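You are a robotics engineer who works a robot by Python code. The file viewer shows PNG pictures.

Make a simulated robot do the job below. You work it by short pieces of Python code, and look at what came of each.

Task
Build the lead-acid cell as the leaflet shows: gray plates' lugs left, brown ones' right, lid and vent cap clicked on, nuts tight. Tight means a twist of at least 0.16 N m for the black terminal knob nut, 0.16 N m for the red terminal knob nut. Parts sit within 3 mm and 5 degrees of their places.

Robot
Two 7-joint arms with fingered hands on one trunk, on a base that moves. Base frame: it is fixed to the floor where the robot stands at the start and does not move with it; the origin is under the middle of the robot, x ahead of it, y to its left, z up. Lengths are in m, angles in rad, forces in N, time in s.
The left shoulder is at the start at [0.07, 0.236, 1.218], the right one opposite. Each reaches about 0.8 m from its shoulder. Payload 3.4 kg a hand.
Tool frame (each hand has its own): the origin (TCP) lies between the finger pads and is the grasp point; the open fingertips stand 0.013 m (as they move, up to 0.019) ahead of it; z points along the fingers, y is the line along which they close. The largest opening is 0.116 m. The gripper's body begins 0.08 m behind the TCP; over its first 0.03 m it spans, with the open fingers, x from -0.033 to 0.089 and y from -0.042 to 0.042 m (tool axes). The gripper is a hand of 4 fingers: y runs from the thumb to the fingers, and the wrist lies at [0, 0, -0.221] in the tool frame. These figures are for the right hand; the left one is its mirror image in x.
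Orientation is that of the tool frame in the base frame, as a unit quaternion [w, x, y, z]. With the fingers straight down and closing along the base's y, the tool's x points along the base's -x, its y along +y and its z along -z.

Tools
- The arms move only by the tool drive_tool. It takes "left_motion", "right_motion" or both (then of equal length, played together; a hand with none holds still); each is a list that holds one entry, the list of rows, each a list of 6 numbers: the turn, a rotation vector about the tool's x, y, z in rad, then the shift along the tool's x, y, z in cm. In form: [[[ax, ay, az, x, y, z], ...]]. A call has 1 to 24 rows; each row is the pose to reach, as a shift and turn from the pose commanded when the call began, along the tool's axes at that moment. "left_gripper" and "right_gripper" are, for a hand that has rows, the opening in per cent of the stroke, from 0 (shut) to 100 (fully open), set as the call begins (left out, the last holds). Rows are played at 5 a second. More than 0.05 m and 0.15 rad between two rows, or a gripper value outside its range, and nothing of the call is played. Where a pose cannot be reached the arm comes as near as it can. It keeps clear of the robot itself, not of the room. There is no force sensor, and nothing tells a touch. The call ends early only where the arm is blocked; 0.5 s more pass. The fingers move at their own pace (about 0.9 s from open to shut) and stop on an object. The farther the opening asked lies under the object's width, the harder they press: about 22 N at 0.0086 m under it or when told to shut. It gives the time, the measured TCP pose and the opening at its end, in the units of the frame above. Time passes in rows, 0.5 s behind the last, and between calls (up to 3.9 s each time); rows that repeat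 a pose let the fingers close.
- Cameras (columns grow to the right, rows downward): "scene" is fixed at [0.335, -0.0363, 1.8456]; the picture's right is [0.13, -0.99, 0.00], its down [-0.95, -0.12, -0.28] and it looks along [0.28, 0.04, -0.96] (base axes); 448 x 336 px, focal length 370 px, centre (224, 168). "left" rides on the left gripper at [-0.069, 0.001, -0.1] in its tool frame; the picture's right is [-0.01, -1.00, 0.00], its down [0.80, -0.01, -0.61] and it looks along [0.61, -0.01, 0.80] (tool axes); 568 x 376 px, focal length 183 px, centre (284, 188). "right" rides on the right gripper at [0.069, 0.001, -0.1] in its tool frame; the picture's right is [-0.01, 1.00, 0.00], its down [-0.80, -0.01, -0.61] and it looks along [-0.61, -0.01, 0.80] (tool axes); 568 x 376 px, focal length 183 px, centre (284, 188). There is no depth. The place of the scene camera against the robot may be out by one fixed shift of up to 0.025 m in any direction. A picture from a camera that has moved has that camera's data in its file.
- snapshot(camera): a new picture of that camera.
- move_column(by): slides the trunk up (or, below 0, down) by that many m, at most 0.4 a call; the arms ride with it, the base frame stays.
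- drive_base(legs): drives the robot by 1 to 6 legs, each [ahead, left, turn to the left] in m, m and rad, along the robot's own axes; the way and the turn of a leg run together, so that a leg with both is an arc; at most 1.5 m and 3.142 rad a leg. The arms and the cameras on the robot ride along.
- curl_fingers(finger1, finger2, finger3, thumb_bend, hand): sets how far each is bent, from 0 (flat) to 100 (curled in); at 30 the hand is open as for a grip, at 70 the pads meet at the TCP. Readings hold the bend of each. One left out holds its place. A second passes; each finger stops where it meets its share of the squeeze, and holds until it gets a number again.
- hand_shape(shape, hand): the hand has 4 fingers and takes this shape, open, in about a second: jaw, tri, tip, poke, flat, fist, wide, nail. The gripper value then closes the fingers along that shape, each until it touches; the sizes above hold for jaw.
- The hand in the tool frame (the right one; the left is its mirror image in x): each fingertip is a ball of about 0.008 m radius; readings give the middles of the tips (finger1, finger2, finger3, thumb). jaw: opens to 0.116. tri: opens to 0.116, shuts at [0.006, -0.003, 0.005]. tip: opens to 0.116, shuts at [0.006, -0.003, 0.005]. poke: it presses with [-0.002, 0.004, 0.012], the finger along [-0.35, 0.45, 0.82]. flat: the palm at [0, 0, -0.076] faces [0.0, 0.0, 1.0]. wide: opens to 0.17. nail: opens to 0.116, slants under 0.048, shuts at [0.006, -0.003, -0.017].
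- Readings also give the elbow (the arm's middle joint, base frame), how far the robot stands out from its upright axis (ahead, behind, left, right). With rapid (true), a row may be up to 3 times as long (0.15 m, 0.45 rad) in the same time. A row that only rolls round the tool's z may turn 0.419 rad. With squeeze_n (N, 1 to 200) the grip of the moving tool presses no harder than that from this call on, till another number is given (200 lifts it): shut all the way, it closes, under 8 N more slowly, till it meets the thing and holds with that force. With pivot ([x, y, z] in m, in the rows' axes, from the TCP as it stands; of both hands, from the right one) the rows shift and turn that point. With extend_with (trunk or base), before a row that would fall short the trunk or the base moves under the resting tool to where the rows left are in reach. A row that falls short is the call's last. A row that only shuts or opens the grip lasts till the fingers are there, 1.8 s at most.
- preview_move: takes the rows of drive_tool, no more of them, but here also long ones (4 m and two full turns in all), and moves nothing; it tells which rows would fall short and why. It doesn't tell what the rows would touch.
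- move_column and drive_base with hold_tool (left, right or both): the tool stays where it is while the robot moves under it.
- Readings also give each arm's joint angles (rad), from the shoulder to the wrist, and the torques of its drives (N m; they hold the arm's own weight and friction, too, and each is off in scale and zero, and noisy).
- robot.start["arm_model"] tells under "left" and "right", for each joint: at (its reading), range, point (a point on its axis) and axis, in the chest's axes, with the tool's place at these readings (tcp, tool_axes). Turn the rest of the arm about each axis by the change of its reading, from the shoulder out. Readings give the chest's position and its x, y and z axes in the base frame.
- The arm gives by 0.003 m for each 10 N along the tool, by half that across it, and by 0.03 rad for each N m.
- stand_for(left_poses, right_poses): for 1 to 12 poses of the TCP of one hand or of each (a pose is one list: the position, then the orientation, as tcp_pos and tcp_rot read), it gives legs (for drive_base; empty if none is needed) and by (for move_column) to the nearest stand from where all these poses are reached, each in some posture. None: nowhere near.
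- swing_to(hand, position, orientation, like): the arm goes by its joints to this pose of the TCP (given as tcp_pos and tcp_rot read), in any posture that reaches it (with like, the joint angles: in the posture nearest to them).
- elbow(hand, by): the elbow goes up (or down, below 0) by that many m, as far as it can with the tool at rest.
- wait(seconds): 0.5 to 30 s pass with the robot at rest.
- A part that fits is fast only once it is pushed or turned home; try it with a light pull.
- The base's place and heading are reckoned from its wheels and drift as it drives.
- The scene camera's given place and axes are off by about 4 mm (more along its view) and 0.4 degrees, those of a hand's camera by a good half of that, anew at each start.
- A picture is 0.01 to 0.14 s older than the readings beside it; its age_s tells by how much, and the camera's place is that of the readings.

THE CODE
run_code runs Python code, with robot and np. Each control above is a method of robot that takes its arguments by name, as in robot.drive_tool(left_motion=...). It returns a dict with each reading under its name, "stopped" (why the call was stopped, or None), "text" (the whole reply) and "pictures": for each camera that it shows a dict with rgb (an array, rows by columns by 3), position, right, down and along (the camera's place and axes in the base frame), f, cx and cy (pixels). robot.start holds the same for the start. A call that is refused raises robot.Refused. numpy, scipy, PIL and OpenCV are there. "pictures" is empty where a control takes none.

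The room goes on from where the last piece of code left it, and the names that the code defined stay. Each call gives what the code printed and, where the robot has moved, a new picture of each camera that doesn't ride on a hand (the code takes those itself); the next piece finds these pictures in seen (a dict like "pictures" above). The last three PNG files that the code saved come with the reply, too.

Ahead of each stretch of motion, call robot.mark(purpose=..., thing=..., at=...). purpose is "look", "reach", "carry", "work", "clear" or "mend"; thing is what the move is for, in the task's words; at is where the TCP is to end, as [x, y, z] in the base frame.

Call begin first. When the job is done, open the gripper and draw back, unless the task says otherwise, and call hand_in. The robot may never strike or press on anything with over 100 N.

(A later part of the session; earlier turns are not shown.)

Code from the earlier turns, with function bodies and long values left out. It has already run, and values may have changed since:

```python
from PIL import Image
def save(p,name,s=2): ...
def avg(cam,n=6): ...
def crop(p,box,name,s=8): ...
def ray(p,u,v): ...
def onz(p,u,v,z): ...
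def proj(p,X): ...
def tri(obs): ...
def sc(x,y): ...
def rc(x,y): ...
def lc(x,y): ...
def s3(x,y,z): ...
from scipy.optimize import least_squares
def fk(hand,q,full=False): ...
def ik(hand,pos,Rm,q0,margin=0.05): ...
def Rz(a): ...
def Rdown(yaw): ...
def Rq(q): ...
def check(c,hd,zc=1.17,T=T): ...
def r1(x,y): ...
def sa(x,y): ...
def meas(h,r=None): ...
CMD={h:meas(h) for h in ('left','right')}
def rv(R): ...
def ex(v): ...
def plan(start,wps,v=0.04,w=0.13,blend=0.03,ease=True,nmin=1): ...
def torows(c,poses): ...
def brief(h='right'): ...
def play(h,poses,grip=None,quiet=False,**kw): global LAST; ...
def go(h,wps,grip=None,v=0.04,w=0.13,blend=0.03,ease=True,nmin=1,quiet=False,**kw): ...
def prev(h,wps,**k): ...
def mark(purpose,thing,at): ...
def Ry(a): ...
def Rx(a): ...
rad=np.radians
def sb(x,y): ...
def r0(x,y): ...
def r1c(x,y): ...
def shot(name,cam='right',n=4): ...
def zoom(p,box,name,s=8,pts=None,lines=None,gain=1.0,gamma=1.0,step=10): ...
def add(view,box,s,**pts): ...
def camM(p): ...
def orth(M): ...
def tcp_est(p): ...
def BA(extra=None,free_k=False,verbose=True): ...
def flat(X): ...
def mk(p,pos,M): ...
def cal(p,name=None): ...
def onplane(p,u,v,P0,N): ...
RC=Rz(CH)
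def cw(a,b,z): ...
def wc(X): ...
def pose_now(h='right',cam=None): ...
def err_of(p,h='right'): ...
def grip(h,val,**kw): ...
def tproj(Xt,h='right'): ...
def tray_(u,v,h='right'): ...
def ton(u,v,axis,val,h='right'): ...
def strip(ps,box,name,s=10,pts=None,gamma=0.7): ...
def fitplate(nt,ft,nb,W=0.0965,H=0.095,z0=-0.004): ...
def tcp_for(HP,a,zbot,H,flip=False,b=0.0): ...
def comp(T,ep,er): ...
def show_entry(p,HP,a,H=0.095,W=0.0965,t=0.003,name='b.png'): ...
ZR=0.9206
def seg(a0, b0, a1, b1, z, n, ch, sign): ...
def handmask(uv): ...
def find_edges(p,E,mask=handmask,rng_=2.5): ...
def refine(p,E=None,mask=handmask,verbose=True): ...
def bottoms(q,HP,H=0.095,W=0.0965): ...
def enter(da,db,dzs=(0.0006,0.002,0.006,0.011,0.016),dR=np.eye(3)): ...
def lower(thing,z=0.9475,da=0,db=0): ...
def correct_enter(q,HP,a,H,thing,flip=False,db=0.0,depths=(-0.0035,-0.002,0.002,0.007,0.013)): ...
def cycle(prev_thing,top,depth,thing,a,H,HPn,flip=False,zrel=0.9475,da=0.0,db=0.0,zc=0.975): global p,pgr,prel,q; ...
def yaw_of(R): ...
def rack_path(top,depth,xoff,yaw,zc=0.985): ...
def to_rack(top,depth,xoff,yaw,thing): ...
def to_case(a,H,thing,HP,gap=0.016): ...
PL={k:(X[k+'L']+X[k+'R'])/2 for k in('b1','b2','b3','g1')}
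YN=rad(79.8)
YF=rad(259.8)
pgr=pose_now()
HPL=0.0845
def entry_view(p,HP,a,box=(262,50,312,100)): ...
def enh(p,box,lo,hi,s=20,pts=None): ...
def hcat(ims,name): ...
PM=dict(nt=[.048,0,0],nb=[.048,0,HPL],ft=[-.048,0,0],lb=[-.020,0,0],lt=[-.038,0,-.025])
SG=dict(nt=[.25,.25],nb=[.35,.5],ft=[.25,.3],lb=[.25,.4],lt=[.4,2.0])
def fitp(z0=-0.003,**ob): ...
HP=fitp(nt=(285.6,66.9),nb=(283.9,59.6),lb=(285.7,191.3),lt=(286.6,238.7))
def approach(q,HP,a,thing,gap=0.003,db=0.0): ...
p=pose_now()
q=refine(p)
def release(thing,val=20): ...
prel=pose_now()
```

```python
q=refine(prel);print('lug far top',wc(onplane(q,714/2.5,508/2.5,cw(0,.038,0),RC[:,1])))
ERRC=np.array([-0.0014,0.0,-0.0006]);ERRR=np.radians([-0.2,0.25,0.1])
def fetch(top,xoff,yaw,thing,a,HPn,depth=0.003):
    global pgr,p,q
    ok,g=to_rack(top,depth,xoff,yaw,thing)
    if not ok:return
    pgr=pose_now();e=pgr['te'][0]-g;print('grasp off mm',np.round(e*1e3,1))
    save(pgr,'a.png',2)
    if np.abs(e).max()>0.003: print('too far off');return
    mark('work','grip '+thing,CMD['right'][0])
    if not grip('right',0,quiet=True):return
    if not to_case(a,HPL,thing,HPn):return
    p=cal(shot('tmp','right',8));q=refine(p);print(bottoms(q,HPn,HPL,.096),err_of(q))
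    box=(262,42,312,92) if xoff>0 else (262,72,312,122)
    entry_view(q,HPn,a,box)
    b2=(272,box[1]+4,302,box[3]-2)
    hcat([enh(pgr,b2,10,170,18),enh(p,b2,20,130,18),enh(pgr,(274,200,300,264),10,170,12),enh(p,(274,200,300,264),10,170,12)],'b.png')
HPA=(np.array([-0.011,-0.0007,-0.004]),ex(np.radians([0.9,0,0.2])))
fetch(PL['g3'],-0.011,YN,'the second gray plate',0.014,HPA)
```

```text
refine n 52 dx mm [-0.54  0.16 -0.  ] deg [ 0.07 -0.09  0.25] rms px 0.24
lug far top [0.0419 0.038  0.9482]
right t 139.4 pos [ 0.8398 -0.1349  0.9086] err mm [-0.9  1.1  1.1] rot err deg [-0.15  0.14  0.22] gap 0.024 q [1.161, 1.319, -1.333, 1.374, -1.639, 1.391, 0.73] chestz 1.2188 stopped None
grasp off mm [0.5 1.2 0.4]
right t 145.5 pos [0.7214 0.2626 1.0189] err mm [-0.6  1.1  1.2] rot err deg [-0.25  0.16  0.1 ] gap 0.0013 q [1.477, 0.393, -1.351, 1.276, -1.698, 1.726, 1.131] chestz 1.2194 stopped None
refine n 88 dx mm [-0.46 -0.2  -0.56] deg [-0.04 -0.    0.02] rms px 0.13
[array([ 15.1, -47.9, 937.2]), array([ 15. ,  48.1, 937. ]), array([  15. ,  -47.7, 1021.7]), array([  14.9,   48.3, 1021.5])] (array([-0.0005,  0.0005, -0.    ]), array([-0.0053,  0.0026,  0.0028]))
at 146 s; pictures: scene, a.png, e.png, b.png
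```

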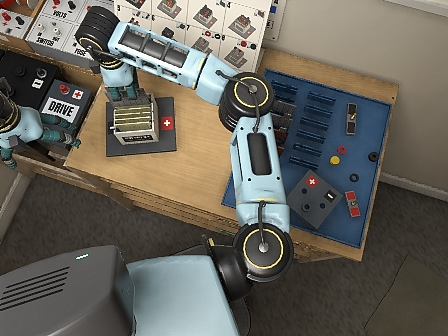

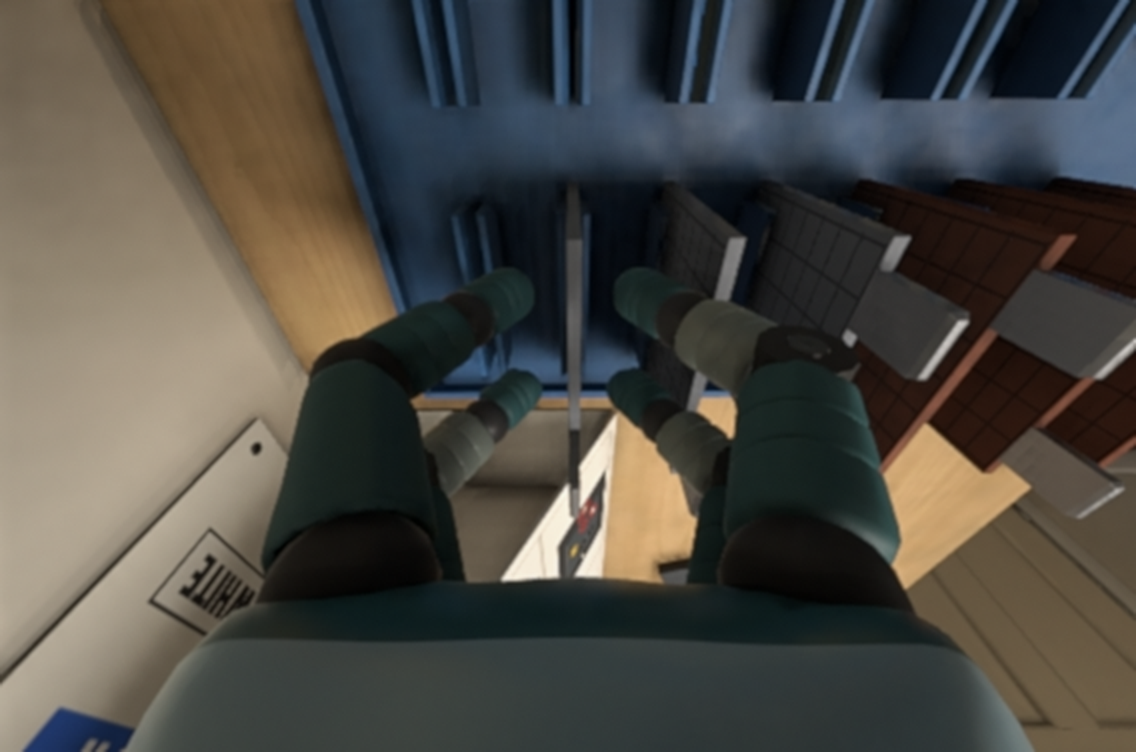

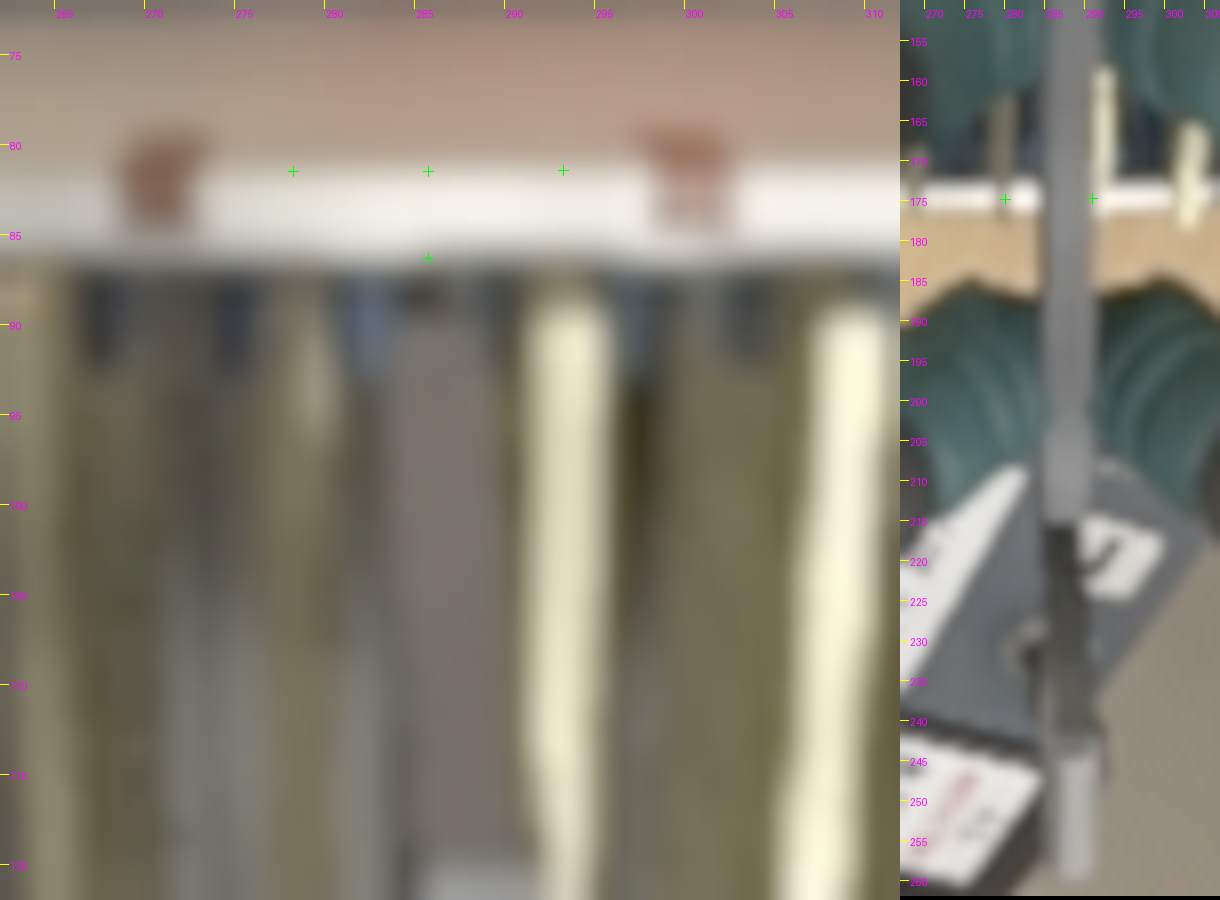

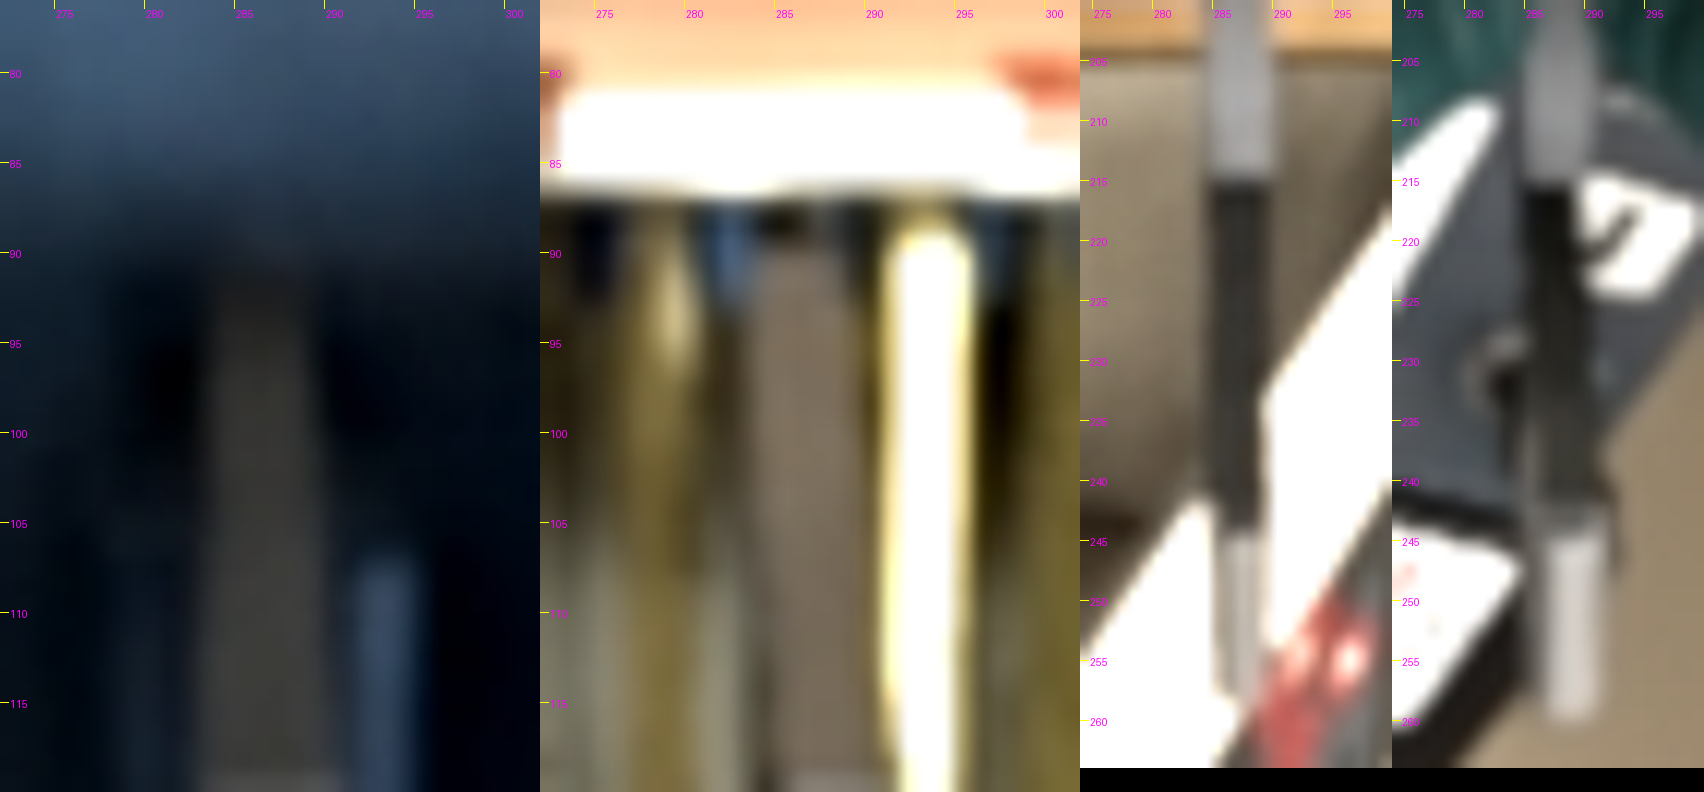

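```python
fitp(z0=-0.0027,nt=(287,119.2),nb=(286.4,90),lb=(287.3,215))
HP=fitp(nt=(289.6,119.8),nb=(286.2,89.3),lb=(287.8,215.3),lt=(289,259.8))
print(bottoms(q,HP,HPL,.096))
def settle_enter(HP,a,thing,box):
    global p,q
    approach(q,HP,a,thing)
    p=cal(shot('tmp','right',6));q=refine(p);B=bottoms(q,HP,HPL,.096);print(B,err_of(q))
    entry_view(q,HP,a,box);Image.open('e.png').save('a.png')
    da=a-(B[0][0]+B[1][0])/2000;db=-(B[0][1]+B[1][1])/2000
    if max(abs(da),abs(db))>0.002 or abs(B[0][0]-B[1][0])>1.5: print('not entering');return
    mark('carry',thing,CMD['right'][0]-[0,0,0.016])
    enter(da*0.8,db*0.9,dzs=(0.0008,0.003,0.007,0.012,0.016))
    p=pose_now();q=refine(p);print(bottoms(q,HP,HPL,.096),err_of(q));entry_view(q,HP,a,box)
settle_enter(HP,0.014,'the second gray plate',(262,76,312,126))
```

```text
top mm [-9.79 -0.2  -5.1 ] rot deg [ 0.02 -0.33 -0.28] res [ 0.   0.1  0.   0.1 -0.  -0.6 -1.6 -0.4]
top mm [-9.86  0.52 -5.46] rot deg [1.08 0.13 0.41] res [ 0.   0.1 -0.3  0.3  0.6 -0.7 -0.8  0.3 -1.6  0.1]
[array([ 14. , -49.3, 938.8]), array([ 14.3,  46.7, 938.4]), array([  13.6,  -48.9, 1023.3]), array([  13.9,   47.1, 1022.9])]
shift mm [  0.2   0.9 -15.1] turn [0.25 0.25 0.15]
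right t 147.5 pos [0.7219 0.2623 1.0018] err mm [-0.1 -0.1 -0.8] rot err deg [-0.11 -0.1  -0.06] gap 0.0014 q [1.449, 0.403, -1.361, 1.286, -1.712, 1.693, 1.131] chestz 1.2194 stopped None
refine n 82 dx mm [-0.52 -0.31 -0.51] deg [ 0.05 -0.05  0.03] rms px 0.13
[array([ 13.8, -48.8, 922.4]), array([ 14.1,  47.2, 922.7]), array([  13.4,  -49. , 1006.9]), array([  13.7,   47. , 1007.2])] (array([-0.0007, -0.0006, -0.0011]), array([-0.0009, -0.0017, -0.0005]))
right t 149.0 pos [0.7212 0.2631 0.9874] err mm [-0.7 -0.   0.8] rot err deg [-0.11 -0.1  -0.06] gap 0.0014 q [1.424, 0.4, -1.374, 1.283, -1.728, 1.665, 1.127] chestz 1.2194 stopped None
refine n 80 dx mm [-0.86 -0.24 -0.81] deg [0.   0.02 0.04] rms px 0.15
[array([ 13.8, -47.9, 906.9]), array([ 14. ,  48.1, 907.1]), array([ 13.4, -48.1, 991.4]), array([ 13.6,  47.9, 991.6])] (array([-0.0009, -0.0004, -0.0007]), array([-0.0015, -0.0015, -0.0001]))
at 149 s; pictures: scene, a.png, e.png
```

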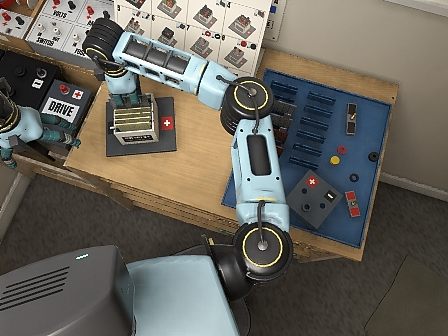

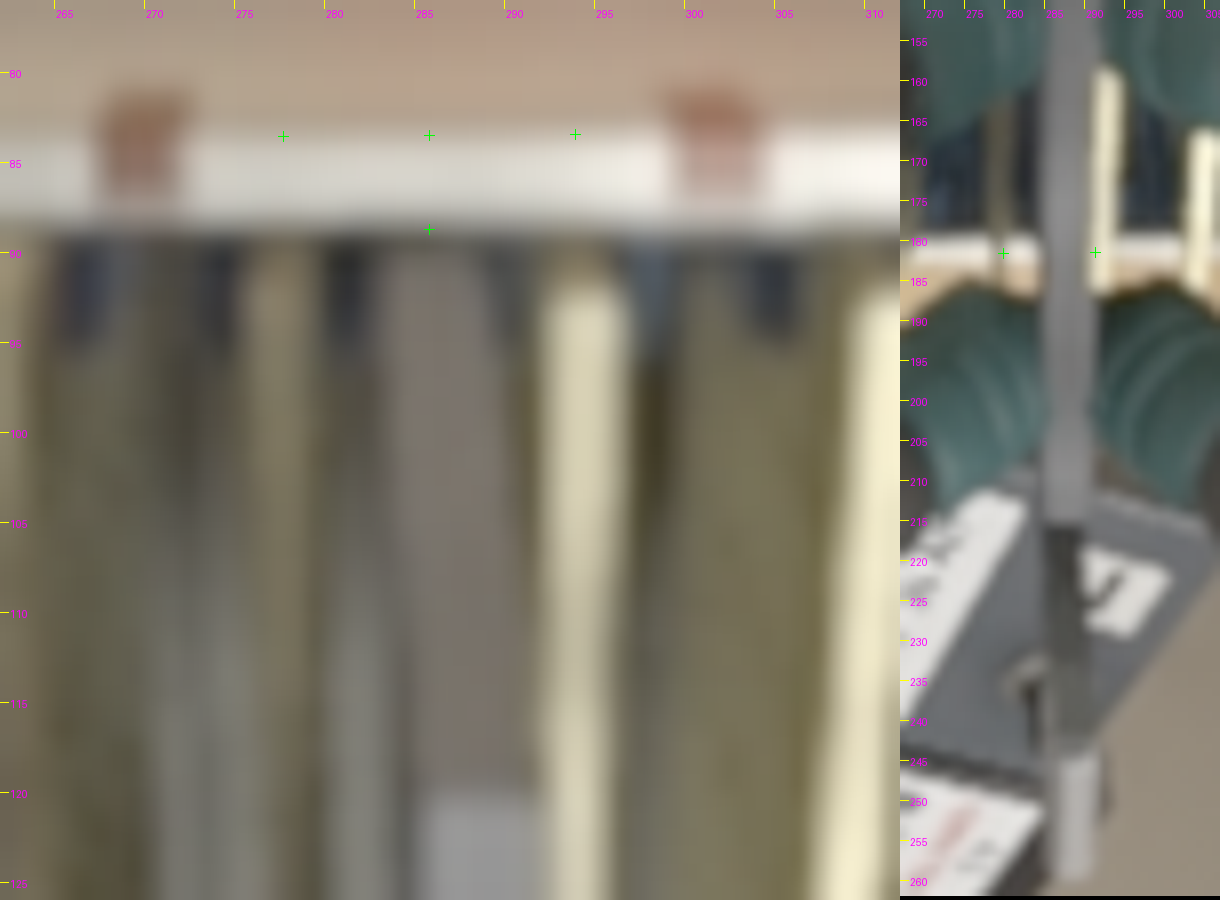

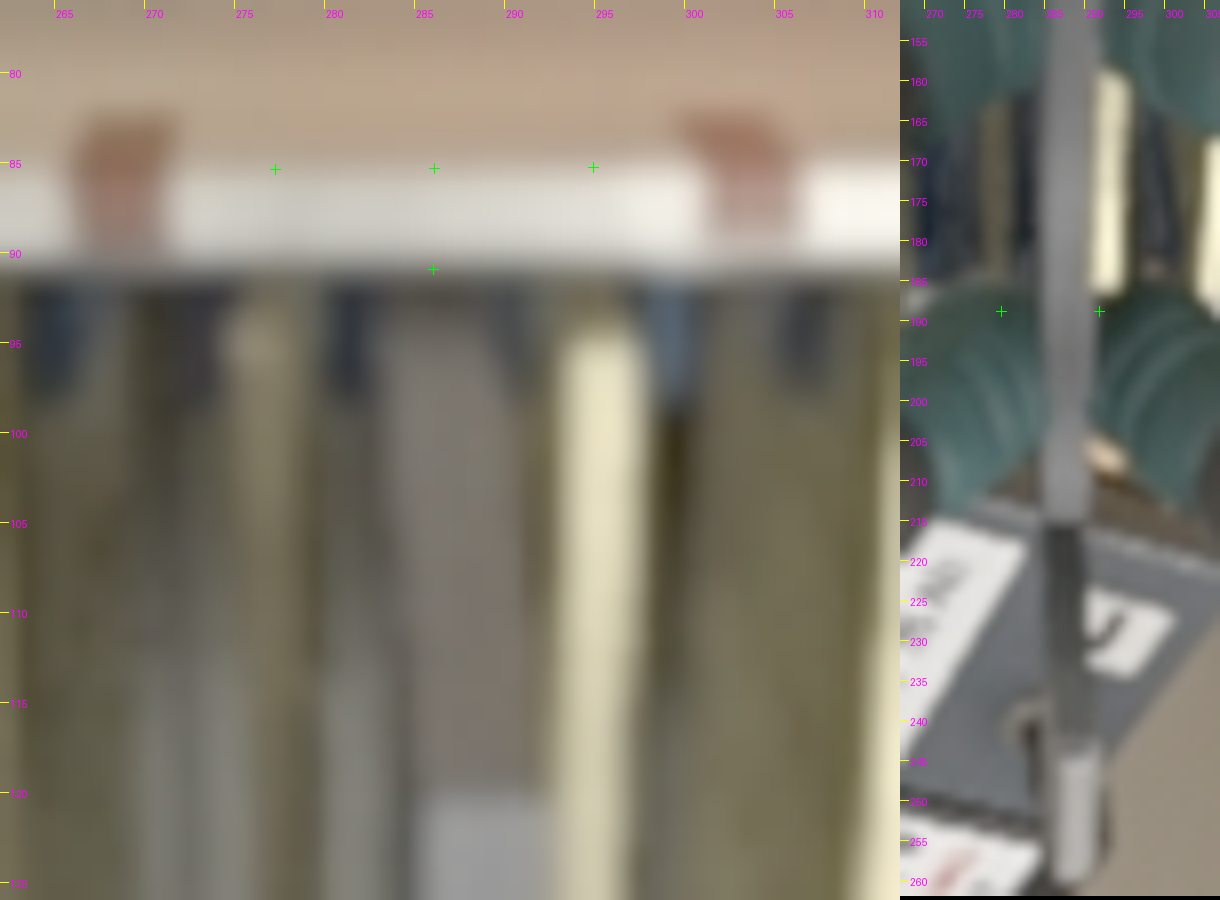

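```python
ERRC=np.array([-0.001,0.0,-0.0006]);ERRR=np.radians([-0.2,0.1,0.05]);ERRK=np.array([-0.0005,0.0005,0.0007])
def finish(thing,val=20,z=0.948,**k):
    global prel
    lower(thing,z=z,**k);release(thing,val);prel=pose_now();save(prel,'r.png',1.5)
finish('the second gray plate')
HPG=(np.array([0.0125,-0.0003,-0.005]),ex(np.radians([1.0,0,0.3])))
fetch(PL['g2'],0.012,YN,'the third gray plate',-0.042,HPG)
hcat([Image.open('r.png'),Image.open('a.png').resize((852,564))],'a.png')
```

```text
right t 150.4 pos [0.7208 0.2621 0.947 ] err mm [-1.1 -1.  -1. ] rot err deg [-0.11 -0.1  -0.06] gap 0.0014 q [1.367, 0.4, -1.405, 1.274, -1.765, 1.595, 1.122] chestz 1.2194 stopped None
right t 157.0 pos [ 0.8022 -0.1061  0.908 ] err mm [-0.9  0.3  0.7] rot err deg [-0.15  0.14 -0.03] gap 0.0251 q [1.121, 1.384, -1.321, 1.6, -1.66, 1.379, 0.897] chestz 1.2192 stopped None
grasp off mm [ 0.3 -0.   0.3]
right t 163.6 pos [0.662  0.2722 1.0153] err mm [ 0.1  0.8 -1.4] rot err deg [-0.01  0.18 -0.22] gap 0.0 q [1.466, 0.4, -1.367, 1.482, -1.667, 1.726, 1.337] chestz 1.2175 stopped None
refine n 64 dx mm [-1.21 -0.41  0.4 ] deg [-0.05  0.11 -0.07] rms px 0.13
[array([-41.9, -47. , 936.6]), array([-41.3,  49. , 936.8]), array([ -41.6,  -47.2, 1021.1]), array([ -41.1,   48.8, 1021.3])] (array([-0.0005,  0.001 , -0.0005]), array([-0.0023,  0.0051, -0.0049]))
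at 164 s; pictures: scene, e.png, b.png, a.png
```

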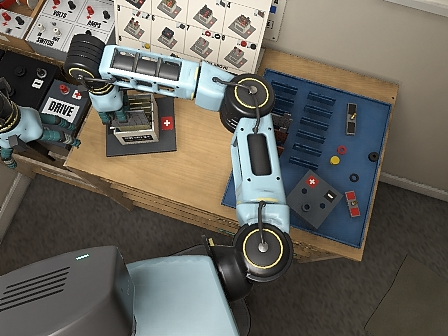

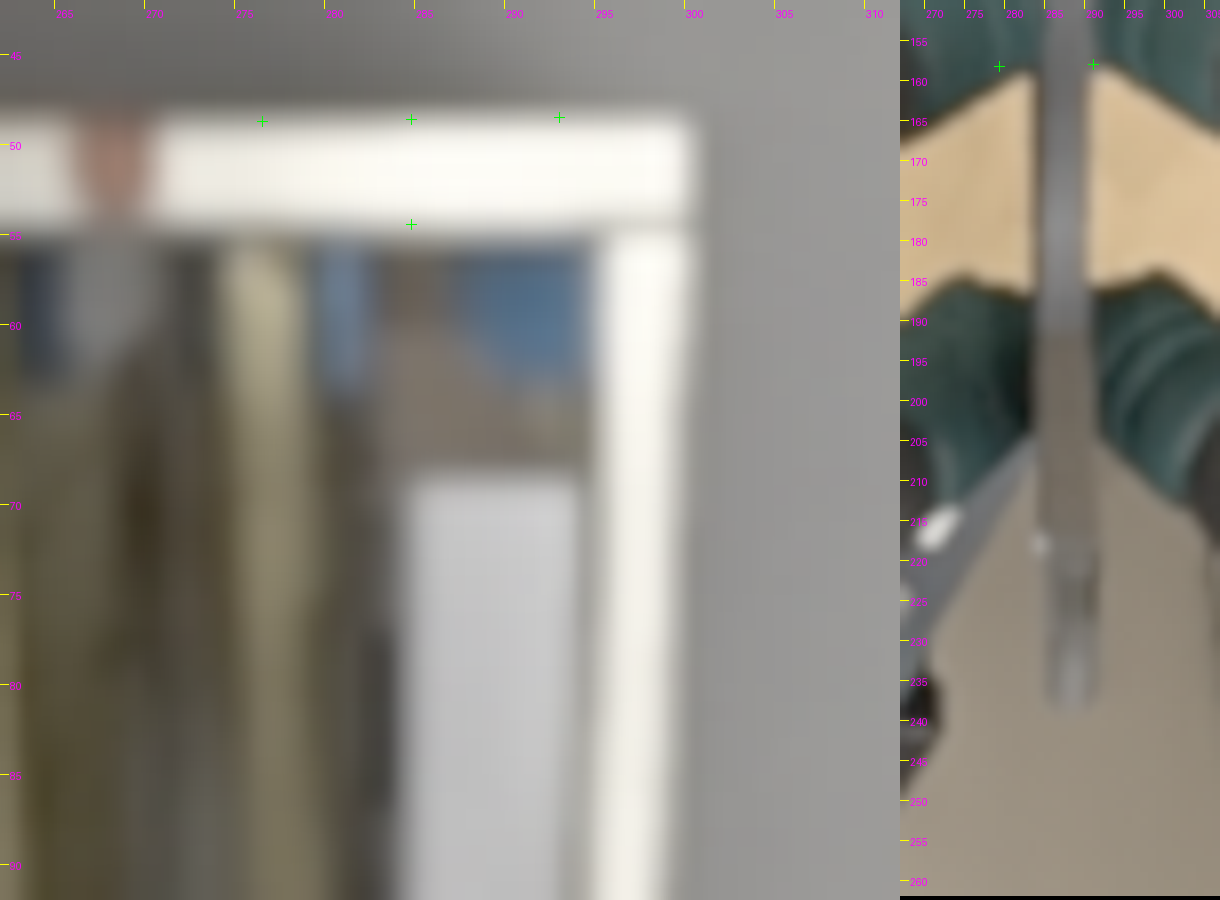

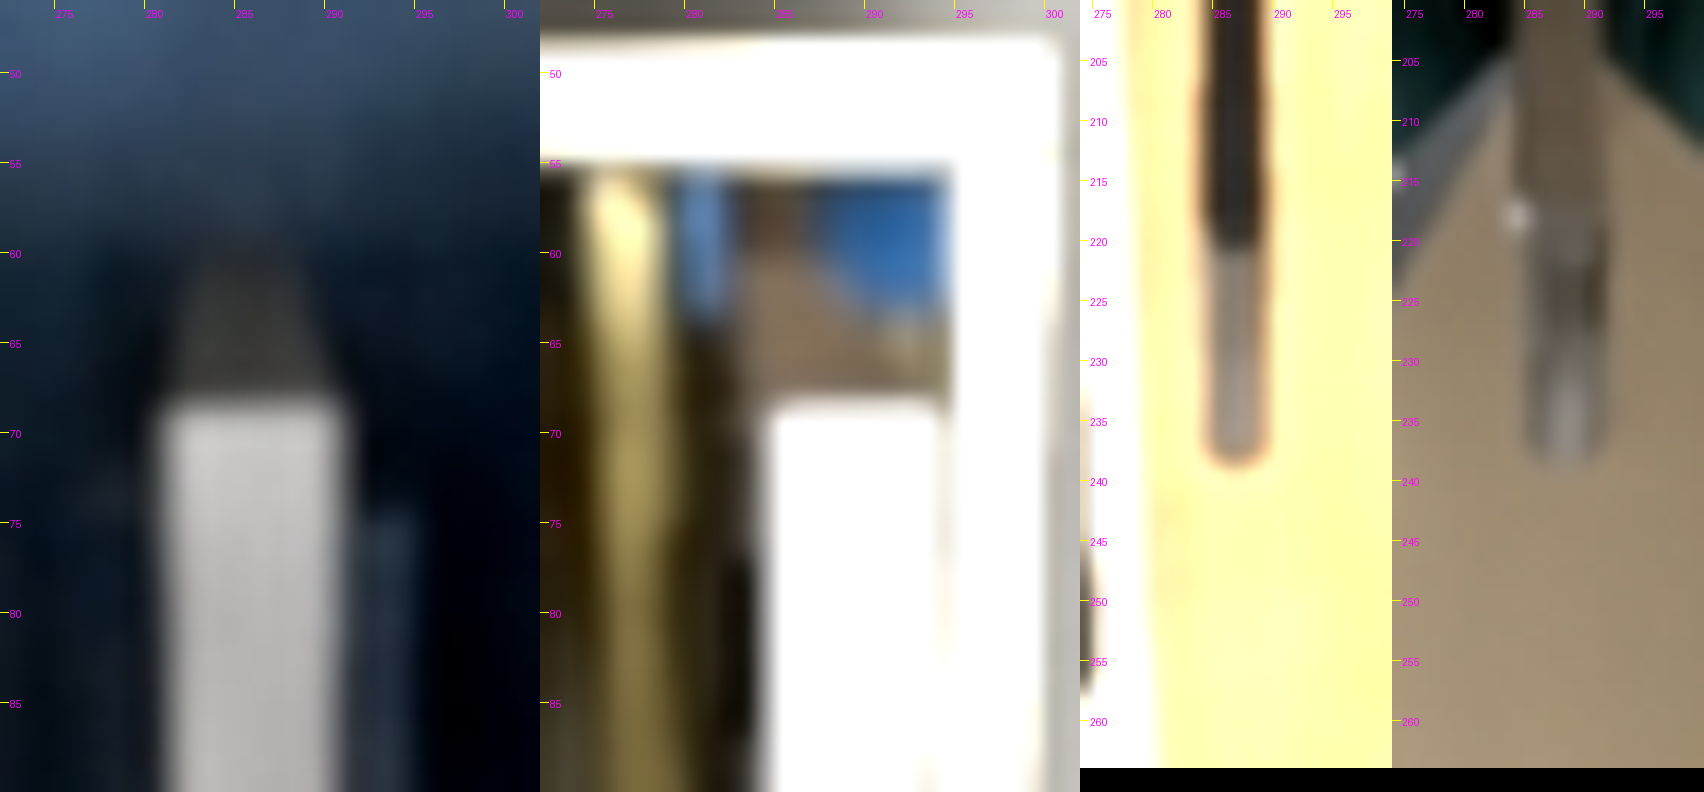

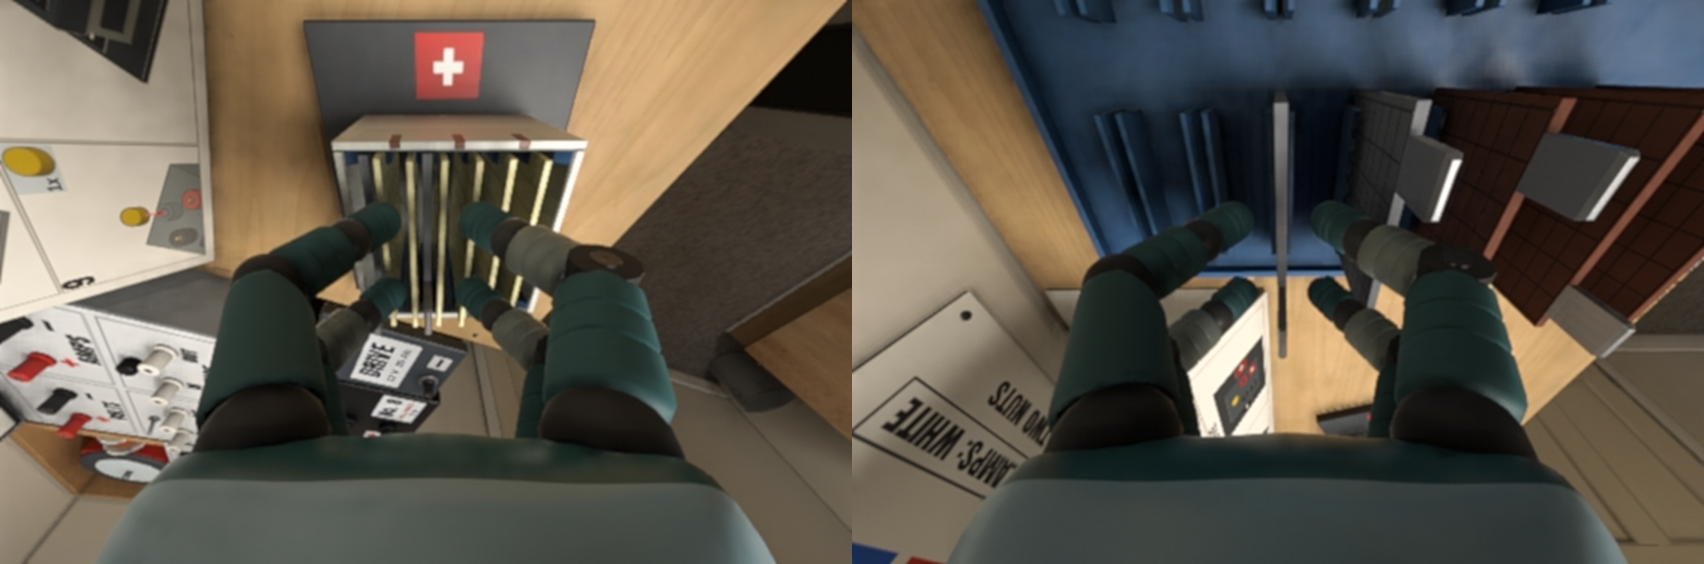

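```python
HP=fitp(nt=(289.3,68.4),nb=(285.5,60.3),lb=(287.6,191),lt=(288.5,238.6))
print(bottoms(q,HP,HPL,.096))
settle_enter(HP,-0.042,'the third gray plate',(262,42,312,92))
```

```text
top mm [11.74  0.19 -4.23] rot deg [ 1.17 -0.45  0.42] res [ 0.   0.1 -0.  -0.1  0.  -0.3 -0.1  0.3 -0.8 -0.5]
[array([-42.2, -45.6, 935.5]), array([-41.5,  50.4, 936.4]), array([ -42.2,  -46.4, 1020. ]), array([ -41.5,   49.6, 1020.9])]
shift mm [ -0.2  -1.6 -12.5] turn [-0.56 -0.    0.45]
right t 164.8 pos [0.6599 0.2685 1.0036] err mm [-2.2 -1.2 -0.7] rot err deg [-0.04  0.33 -0.25] gap 0.0 q [1.449, 0.405, -1.379, 1.491, -1.679, 1.714, 1.33] chestz 1.2175 stopped None
refine n 65 dx mm [-0.85  1.18  0.58] deg [-0.08  0.05  0.02] rms px 0.24
[array([-43.6, -48.1, 924.6]), array([-43.6,  47.9, 924.6]), array([ -43.5,  -48.1, 1009.1]), array([ -43.5,   47.9, 1009.1])] (array([-0.0019,  0.0005,  0.0005]), array([-0.0026,  0.0064, -0.0048]))
right t 166.2 pos [0.6626 0.2706 0.9894] err mm [-0.7  0.5  1.1] rot err deg [-0.04  0.33 -0.34] gap 0.0 q [1.426, 0.407, -1.396, 1.482, -1.7, 1.686, 1.319] chestz 1.2175 stopped None
refine n 67 dx mm [-0.9  -0.57 -0.57] deg [-0.04  0.09  0.02] rms px 0.23
[array([-41.4, -48.8, 908.5]), array([-41.5,  47.2, 908.6]), array([-41.3, -48.9, 993. ]), array([-41.3,  47.1, 993.1])] (array([-0.0008, -0.0001,  0.0005]), array([-0.0013,  0.0075, -0.0046]))
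at 166 s; pictures: scene, a.png, e.png
```

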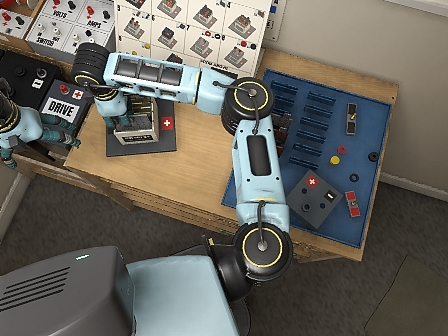

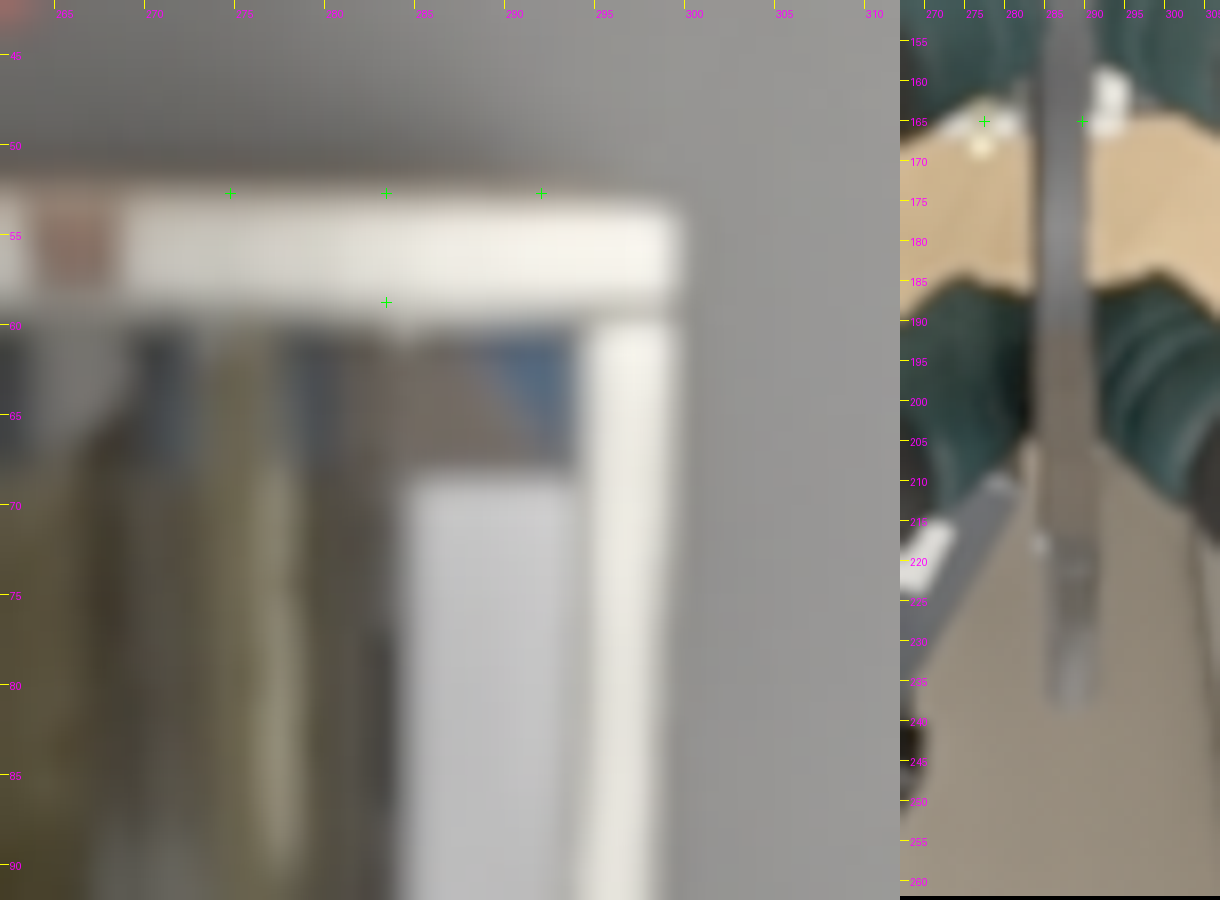

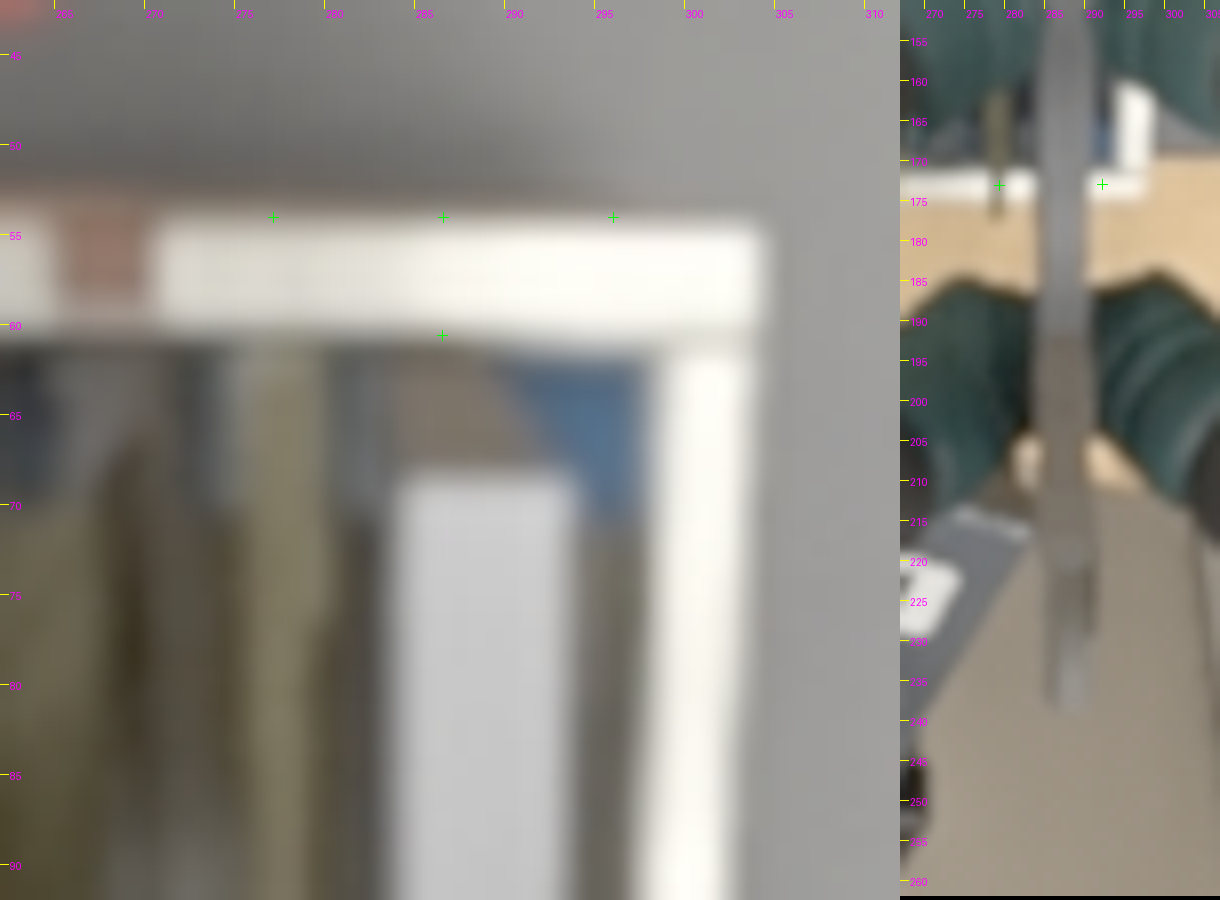

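```python
finish('the third gray plate',da=-0.0004,db=0.0004)
FLO=Rz(rad(-10.2))@np.array([-0.0012,0.0010,0])
HPA=(np.array([-0.0112,0.0,-0.005]),ex(np.radians([1.0,0,0.3])))
fetch(PL['g1']+FLO,-0.012,YF,'the fourth gray plate',-0.014,HPA)
hcat([Image.open('r.png'),Image.open('a.png').resize((852,564))],'a.png')
```

```text
right t 167.7 pos [0.6629 0.2703 0.9491] err mm [ 0.1 -0.1  1.1] rot err deg [-0.11  0.24 -0.25] gap 0.0 q [1.363, 0.405, -1.436, 1.47, -1.751, 1.614, 1.312] chestz 1.2175 stopped None
right t 177.0 pos [ 0.7603 -0.0975  0.9083] err mm [-0.6  0.4  1.1] rot err deg [-0.14  0.3   0.06] gap 0.0238 q [1.164, 1.484, -1.407, 1.806, -1.662, 1.346, -2.128] chestz 1.2174 stopped None
grasp off mm [0.  0.5 0.5]
right t 185.7 pos [0.6945 0.2572 1.0162] err mm [-0.6  2.3 -0.5] rot err deg [0.01 0.02 0.27] gap 0.0022 q [1.496, 0.452, -1.393, 1.431, -1.646, 1.705, 1.232] chestz 1.217 stopped None
refine n 89 dx mm [-0.92 -0.58  0.18] deg [ 0.03  0.07 -0.02] rms px 0.12
[array([-13.9, -47. , 937.1]), array([-14.1,  49. , 937.6]), array([ -13.9,  -47.3, 1021.6]), array([ -14.1,   48.7, 1022.1])] (array([-0.0012,  0.0007,  0.0001]), array([0.0008, 0.0024, 0.0031]))
at 186 s; pictures: scene, e.png, b.png, a.png
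```

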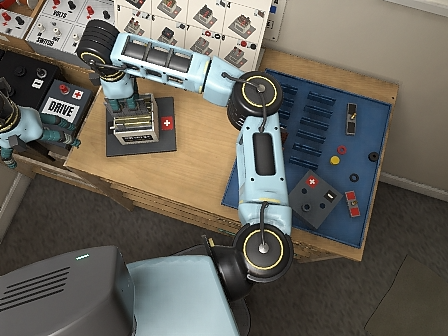

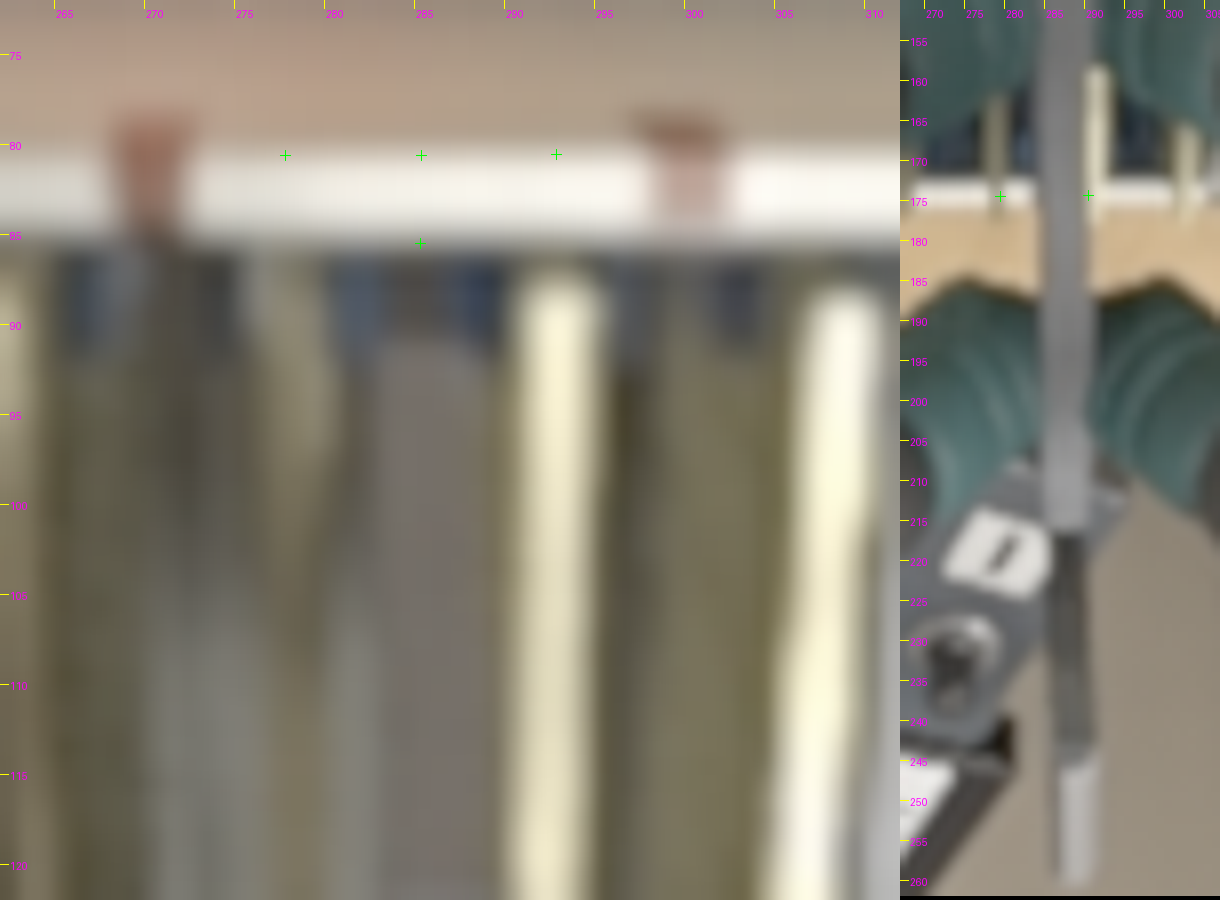

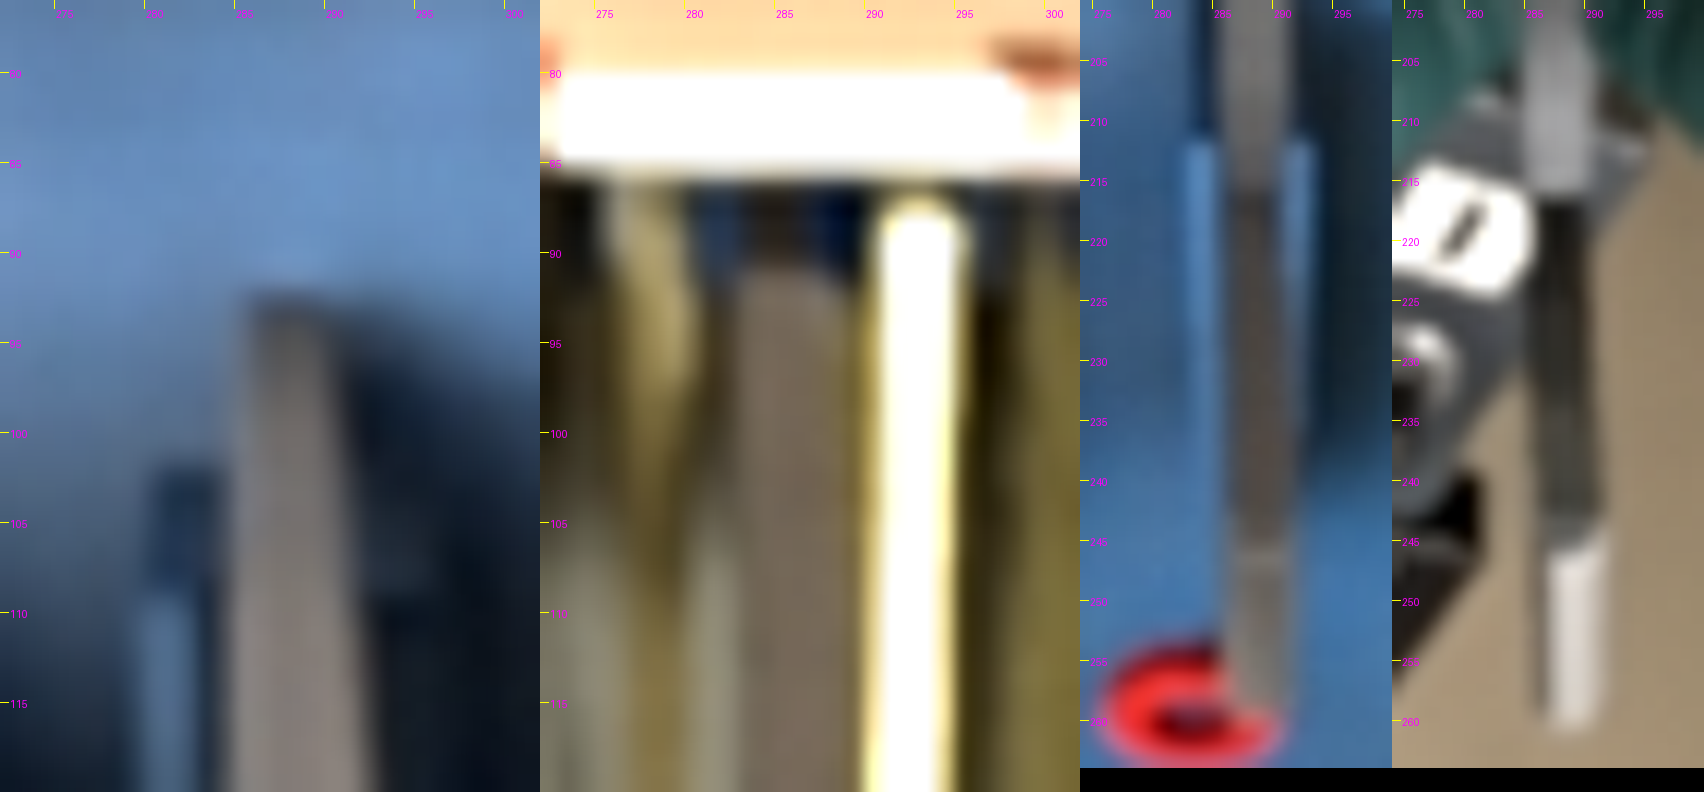

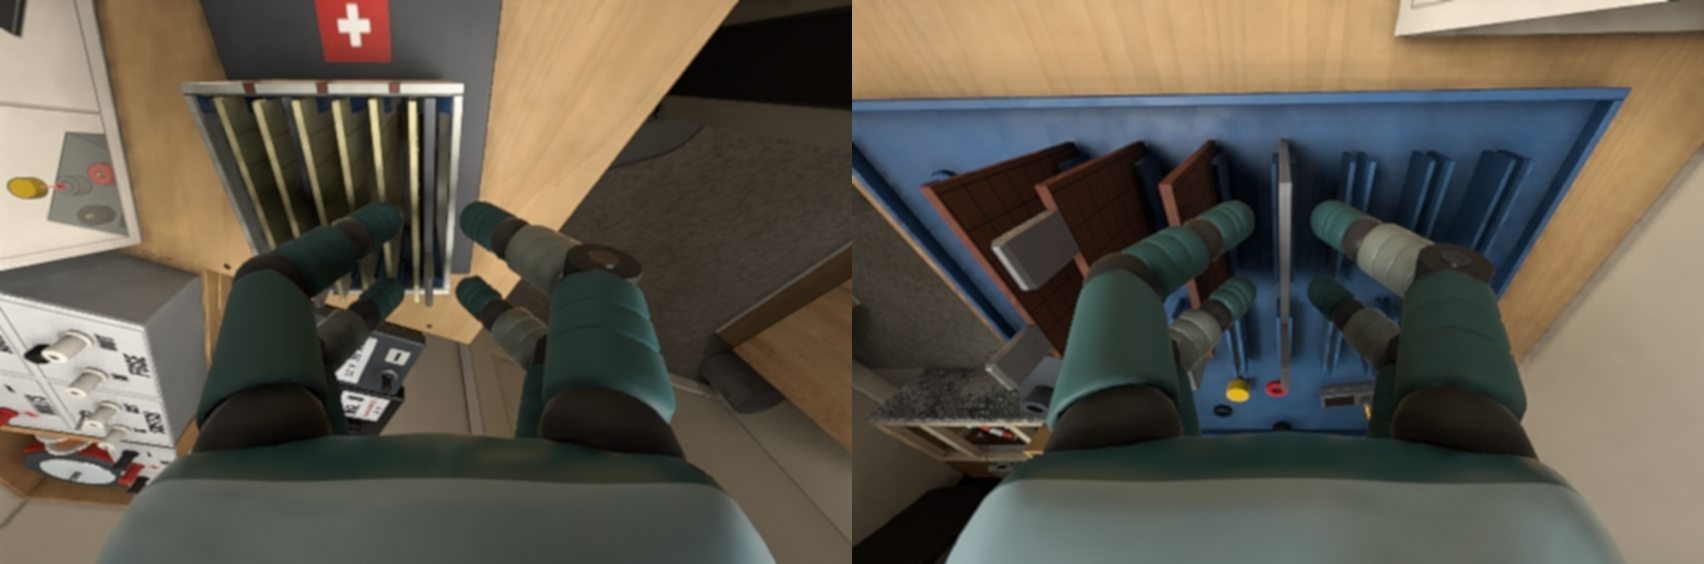

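```python
HP=fitp(nt=(287.8,121.2),nb=(285.3,90.9),lb=(287.9,216.3),lt=(289.2,260.6))
print(bottoms(q,HP,HPL,.096))
settle_enter(HP,-0.014,'the fourth gray plate',(262,78,312,128))
```

```text
top mm [-10.6    0.27  -5.61] rot deg [ 0.98 -0.2  -0.36] res [ 0.   0.1 -0.1  0.2  0.4 -0.7 -0.4  0.4 -1.7 -0.2]
[array([-13.6, -47.3, 937.6]), array([-14.9,  48.7, 938.3]), array([ -13.6,  -47.9, 1022.1]), array([ -14.9,   48. , 1022.8])]
shift mm [  0.1  -0.1 -14.3] turn [-0.46 -0.   -0.79]
right t 186.9 pos [0.6945 0.2551 1.003 ] err mm [-0.7  0.2  0.6] rot err deg [-0.05  0.23 -0.08] gap 0.0022 q [1.475, 0.447, -1.41, 1.426, -1.663, 1.686, 1.246] chestz 1.217 stopped None
refine n 80 dx mm [-0.78  0.4   0.34] deg [0.06 0.   0.04] rms px 0.17
[array([-14.3, -48.5, 923.5]), array([-14. ,  47.5, 923.3]), array([ -14.2,  -48.4, 1008. ]), array([ -13.8,   47.6, 1007.8])] (array([-0.0011,  0.0003, -0.0001]), array([-0.0015,  0.004 , -0.0009]))
right t 188.4 pos [0.6951 0.2563 0.9855] err mm [-0.1  1.  -0.9] rot err deg [-0.05  0.23 -0.08] gap 0.0021 q [1.449, 0.447, -1.424, 1.424, -1.681, 1.656, 1.246] chestz 1.217 stopped None
refine n 78 dx mm [-1.19 -0.41 -0.02] deg [-0.05  0.02  0.  ] rms px 0.12
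[array([-14.6, -47.8, 907.3]), array([-14.2,  48.2, 907. ]), array([-14.4, -47.6, 991.8]), array([-14. ,  48.4, 991.5])] (array([-0.0015,  0.0005, -0.0003]), array([-0.0021,  0.0042, -0.0004]))
at 188 s; pictures: scene, a.png, e.png
```

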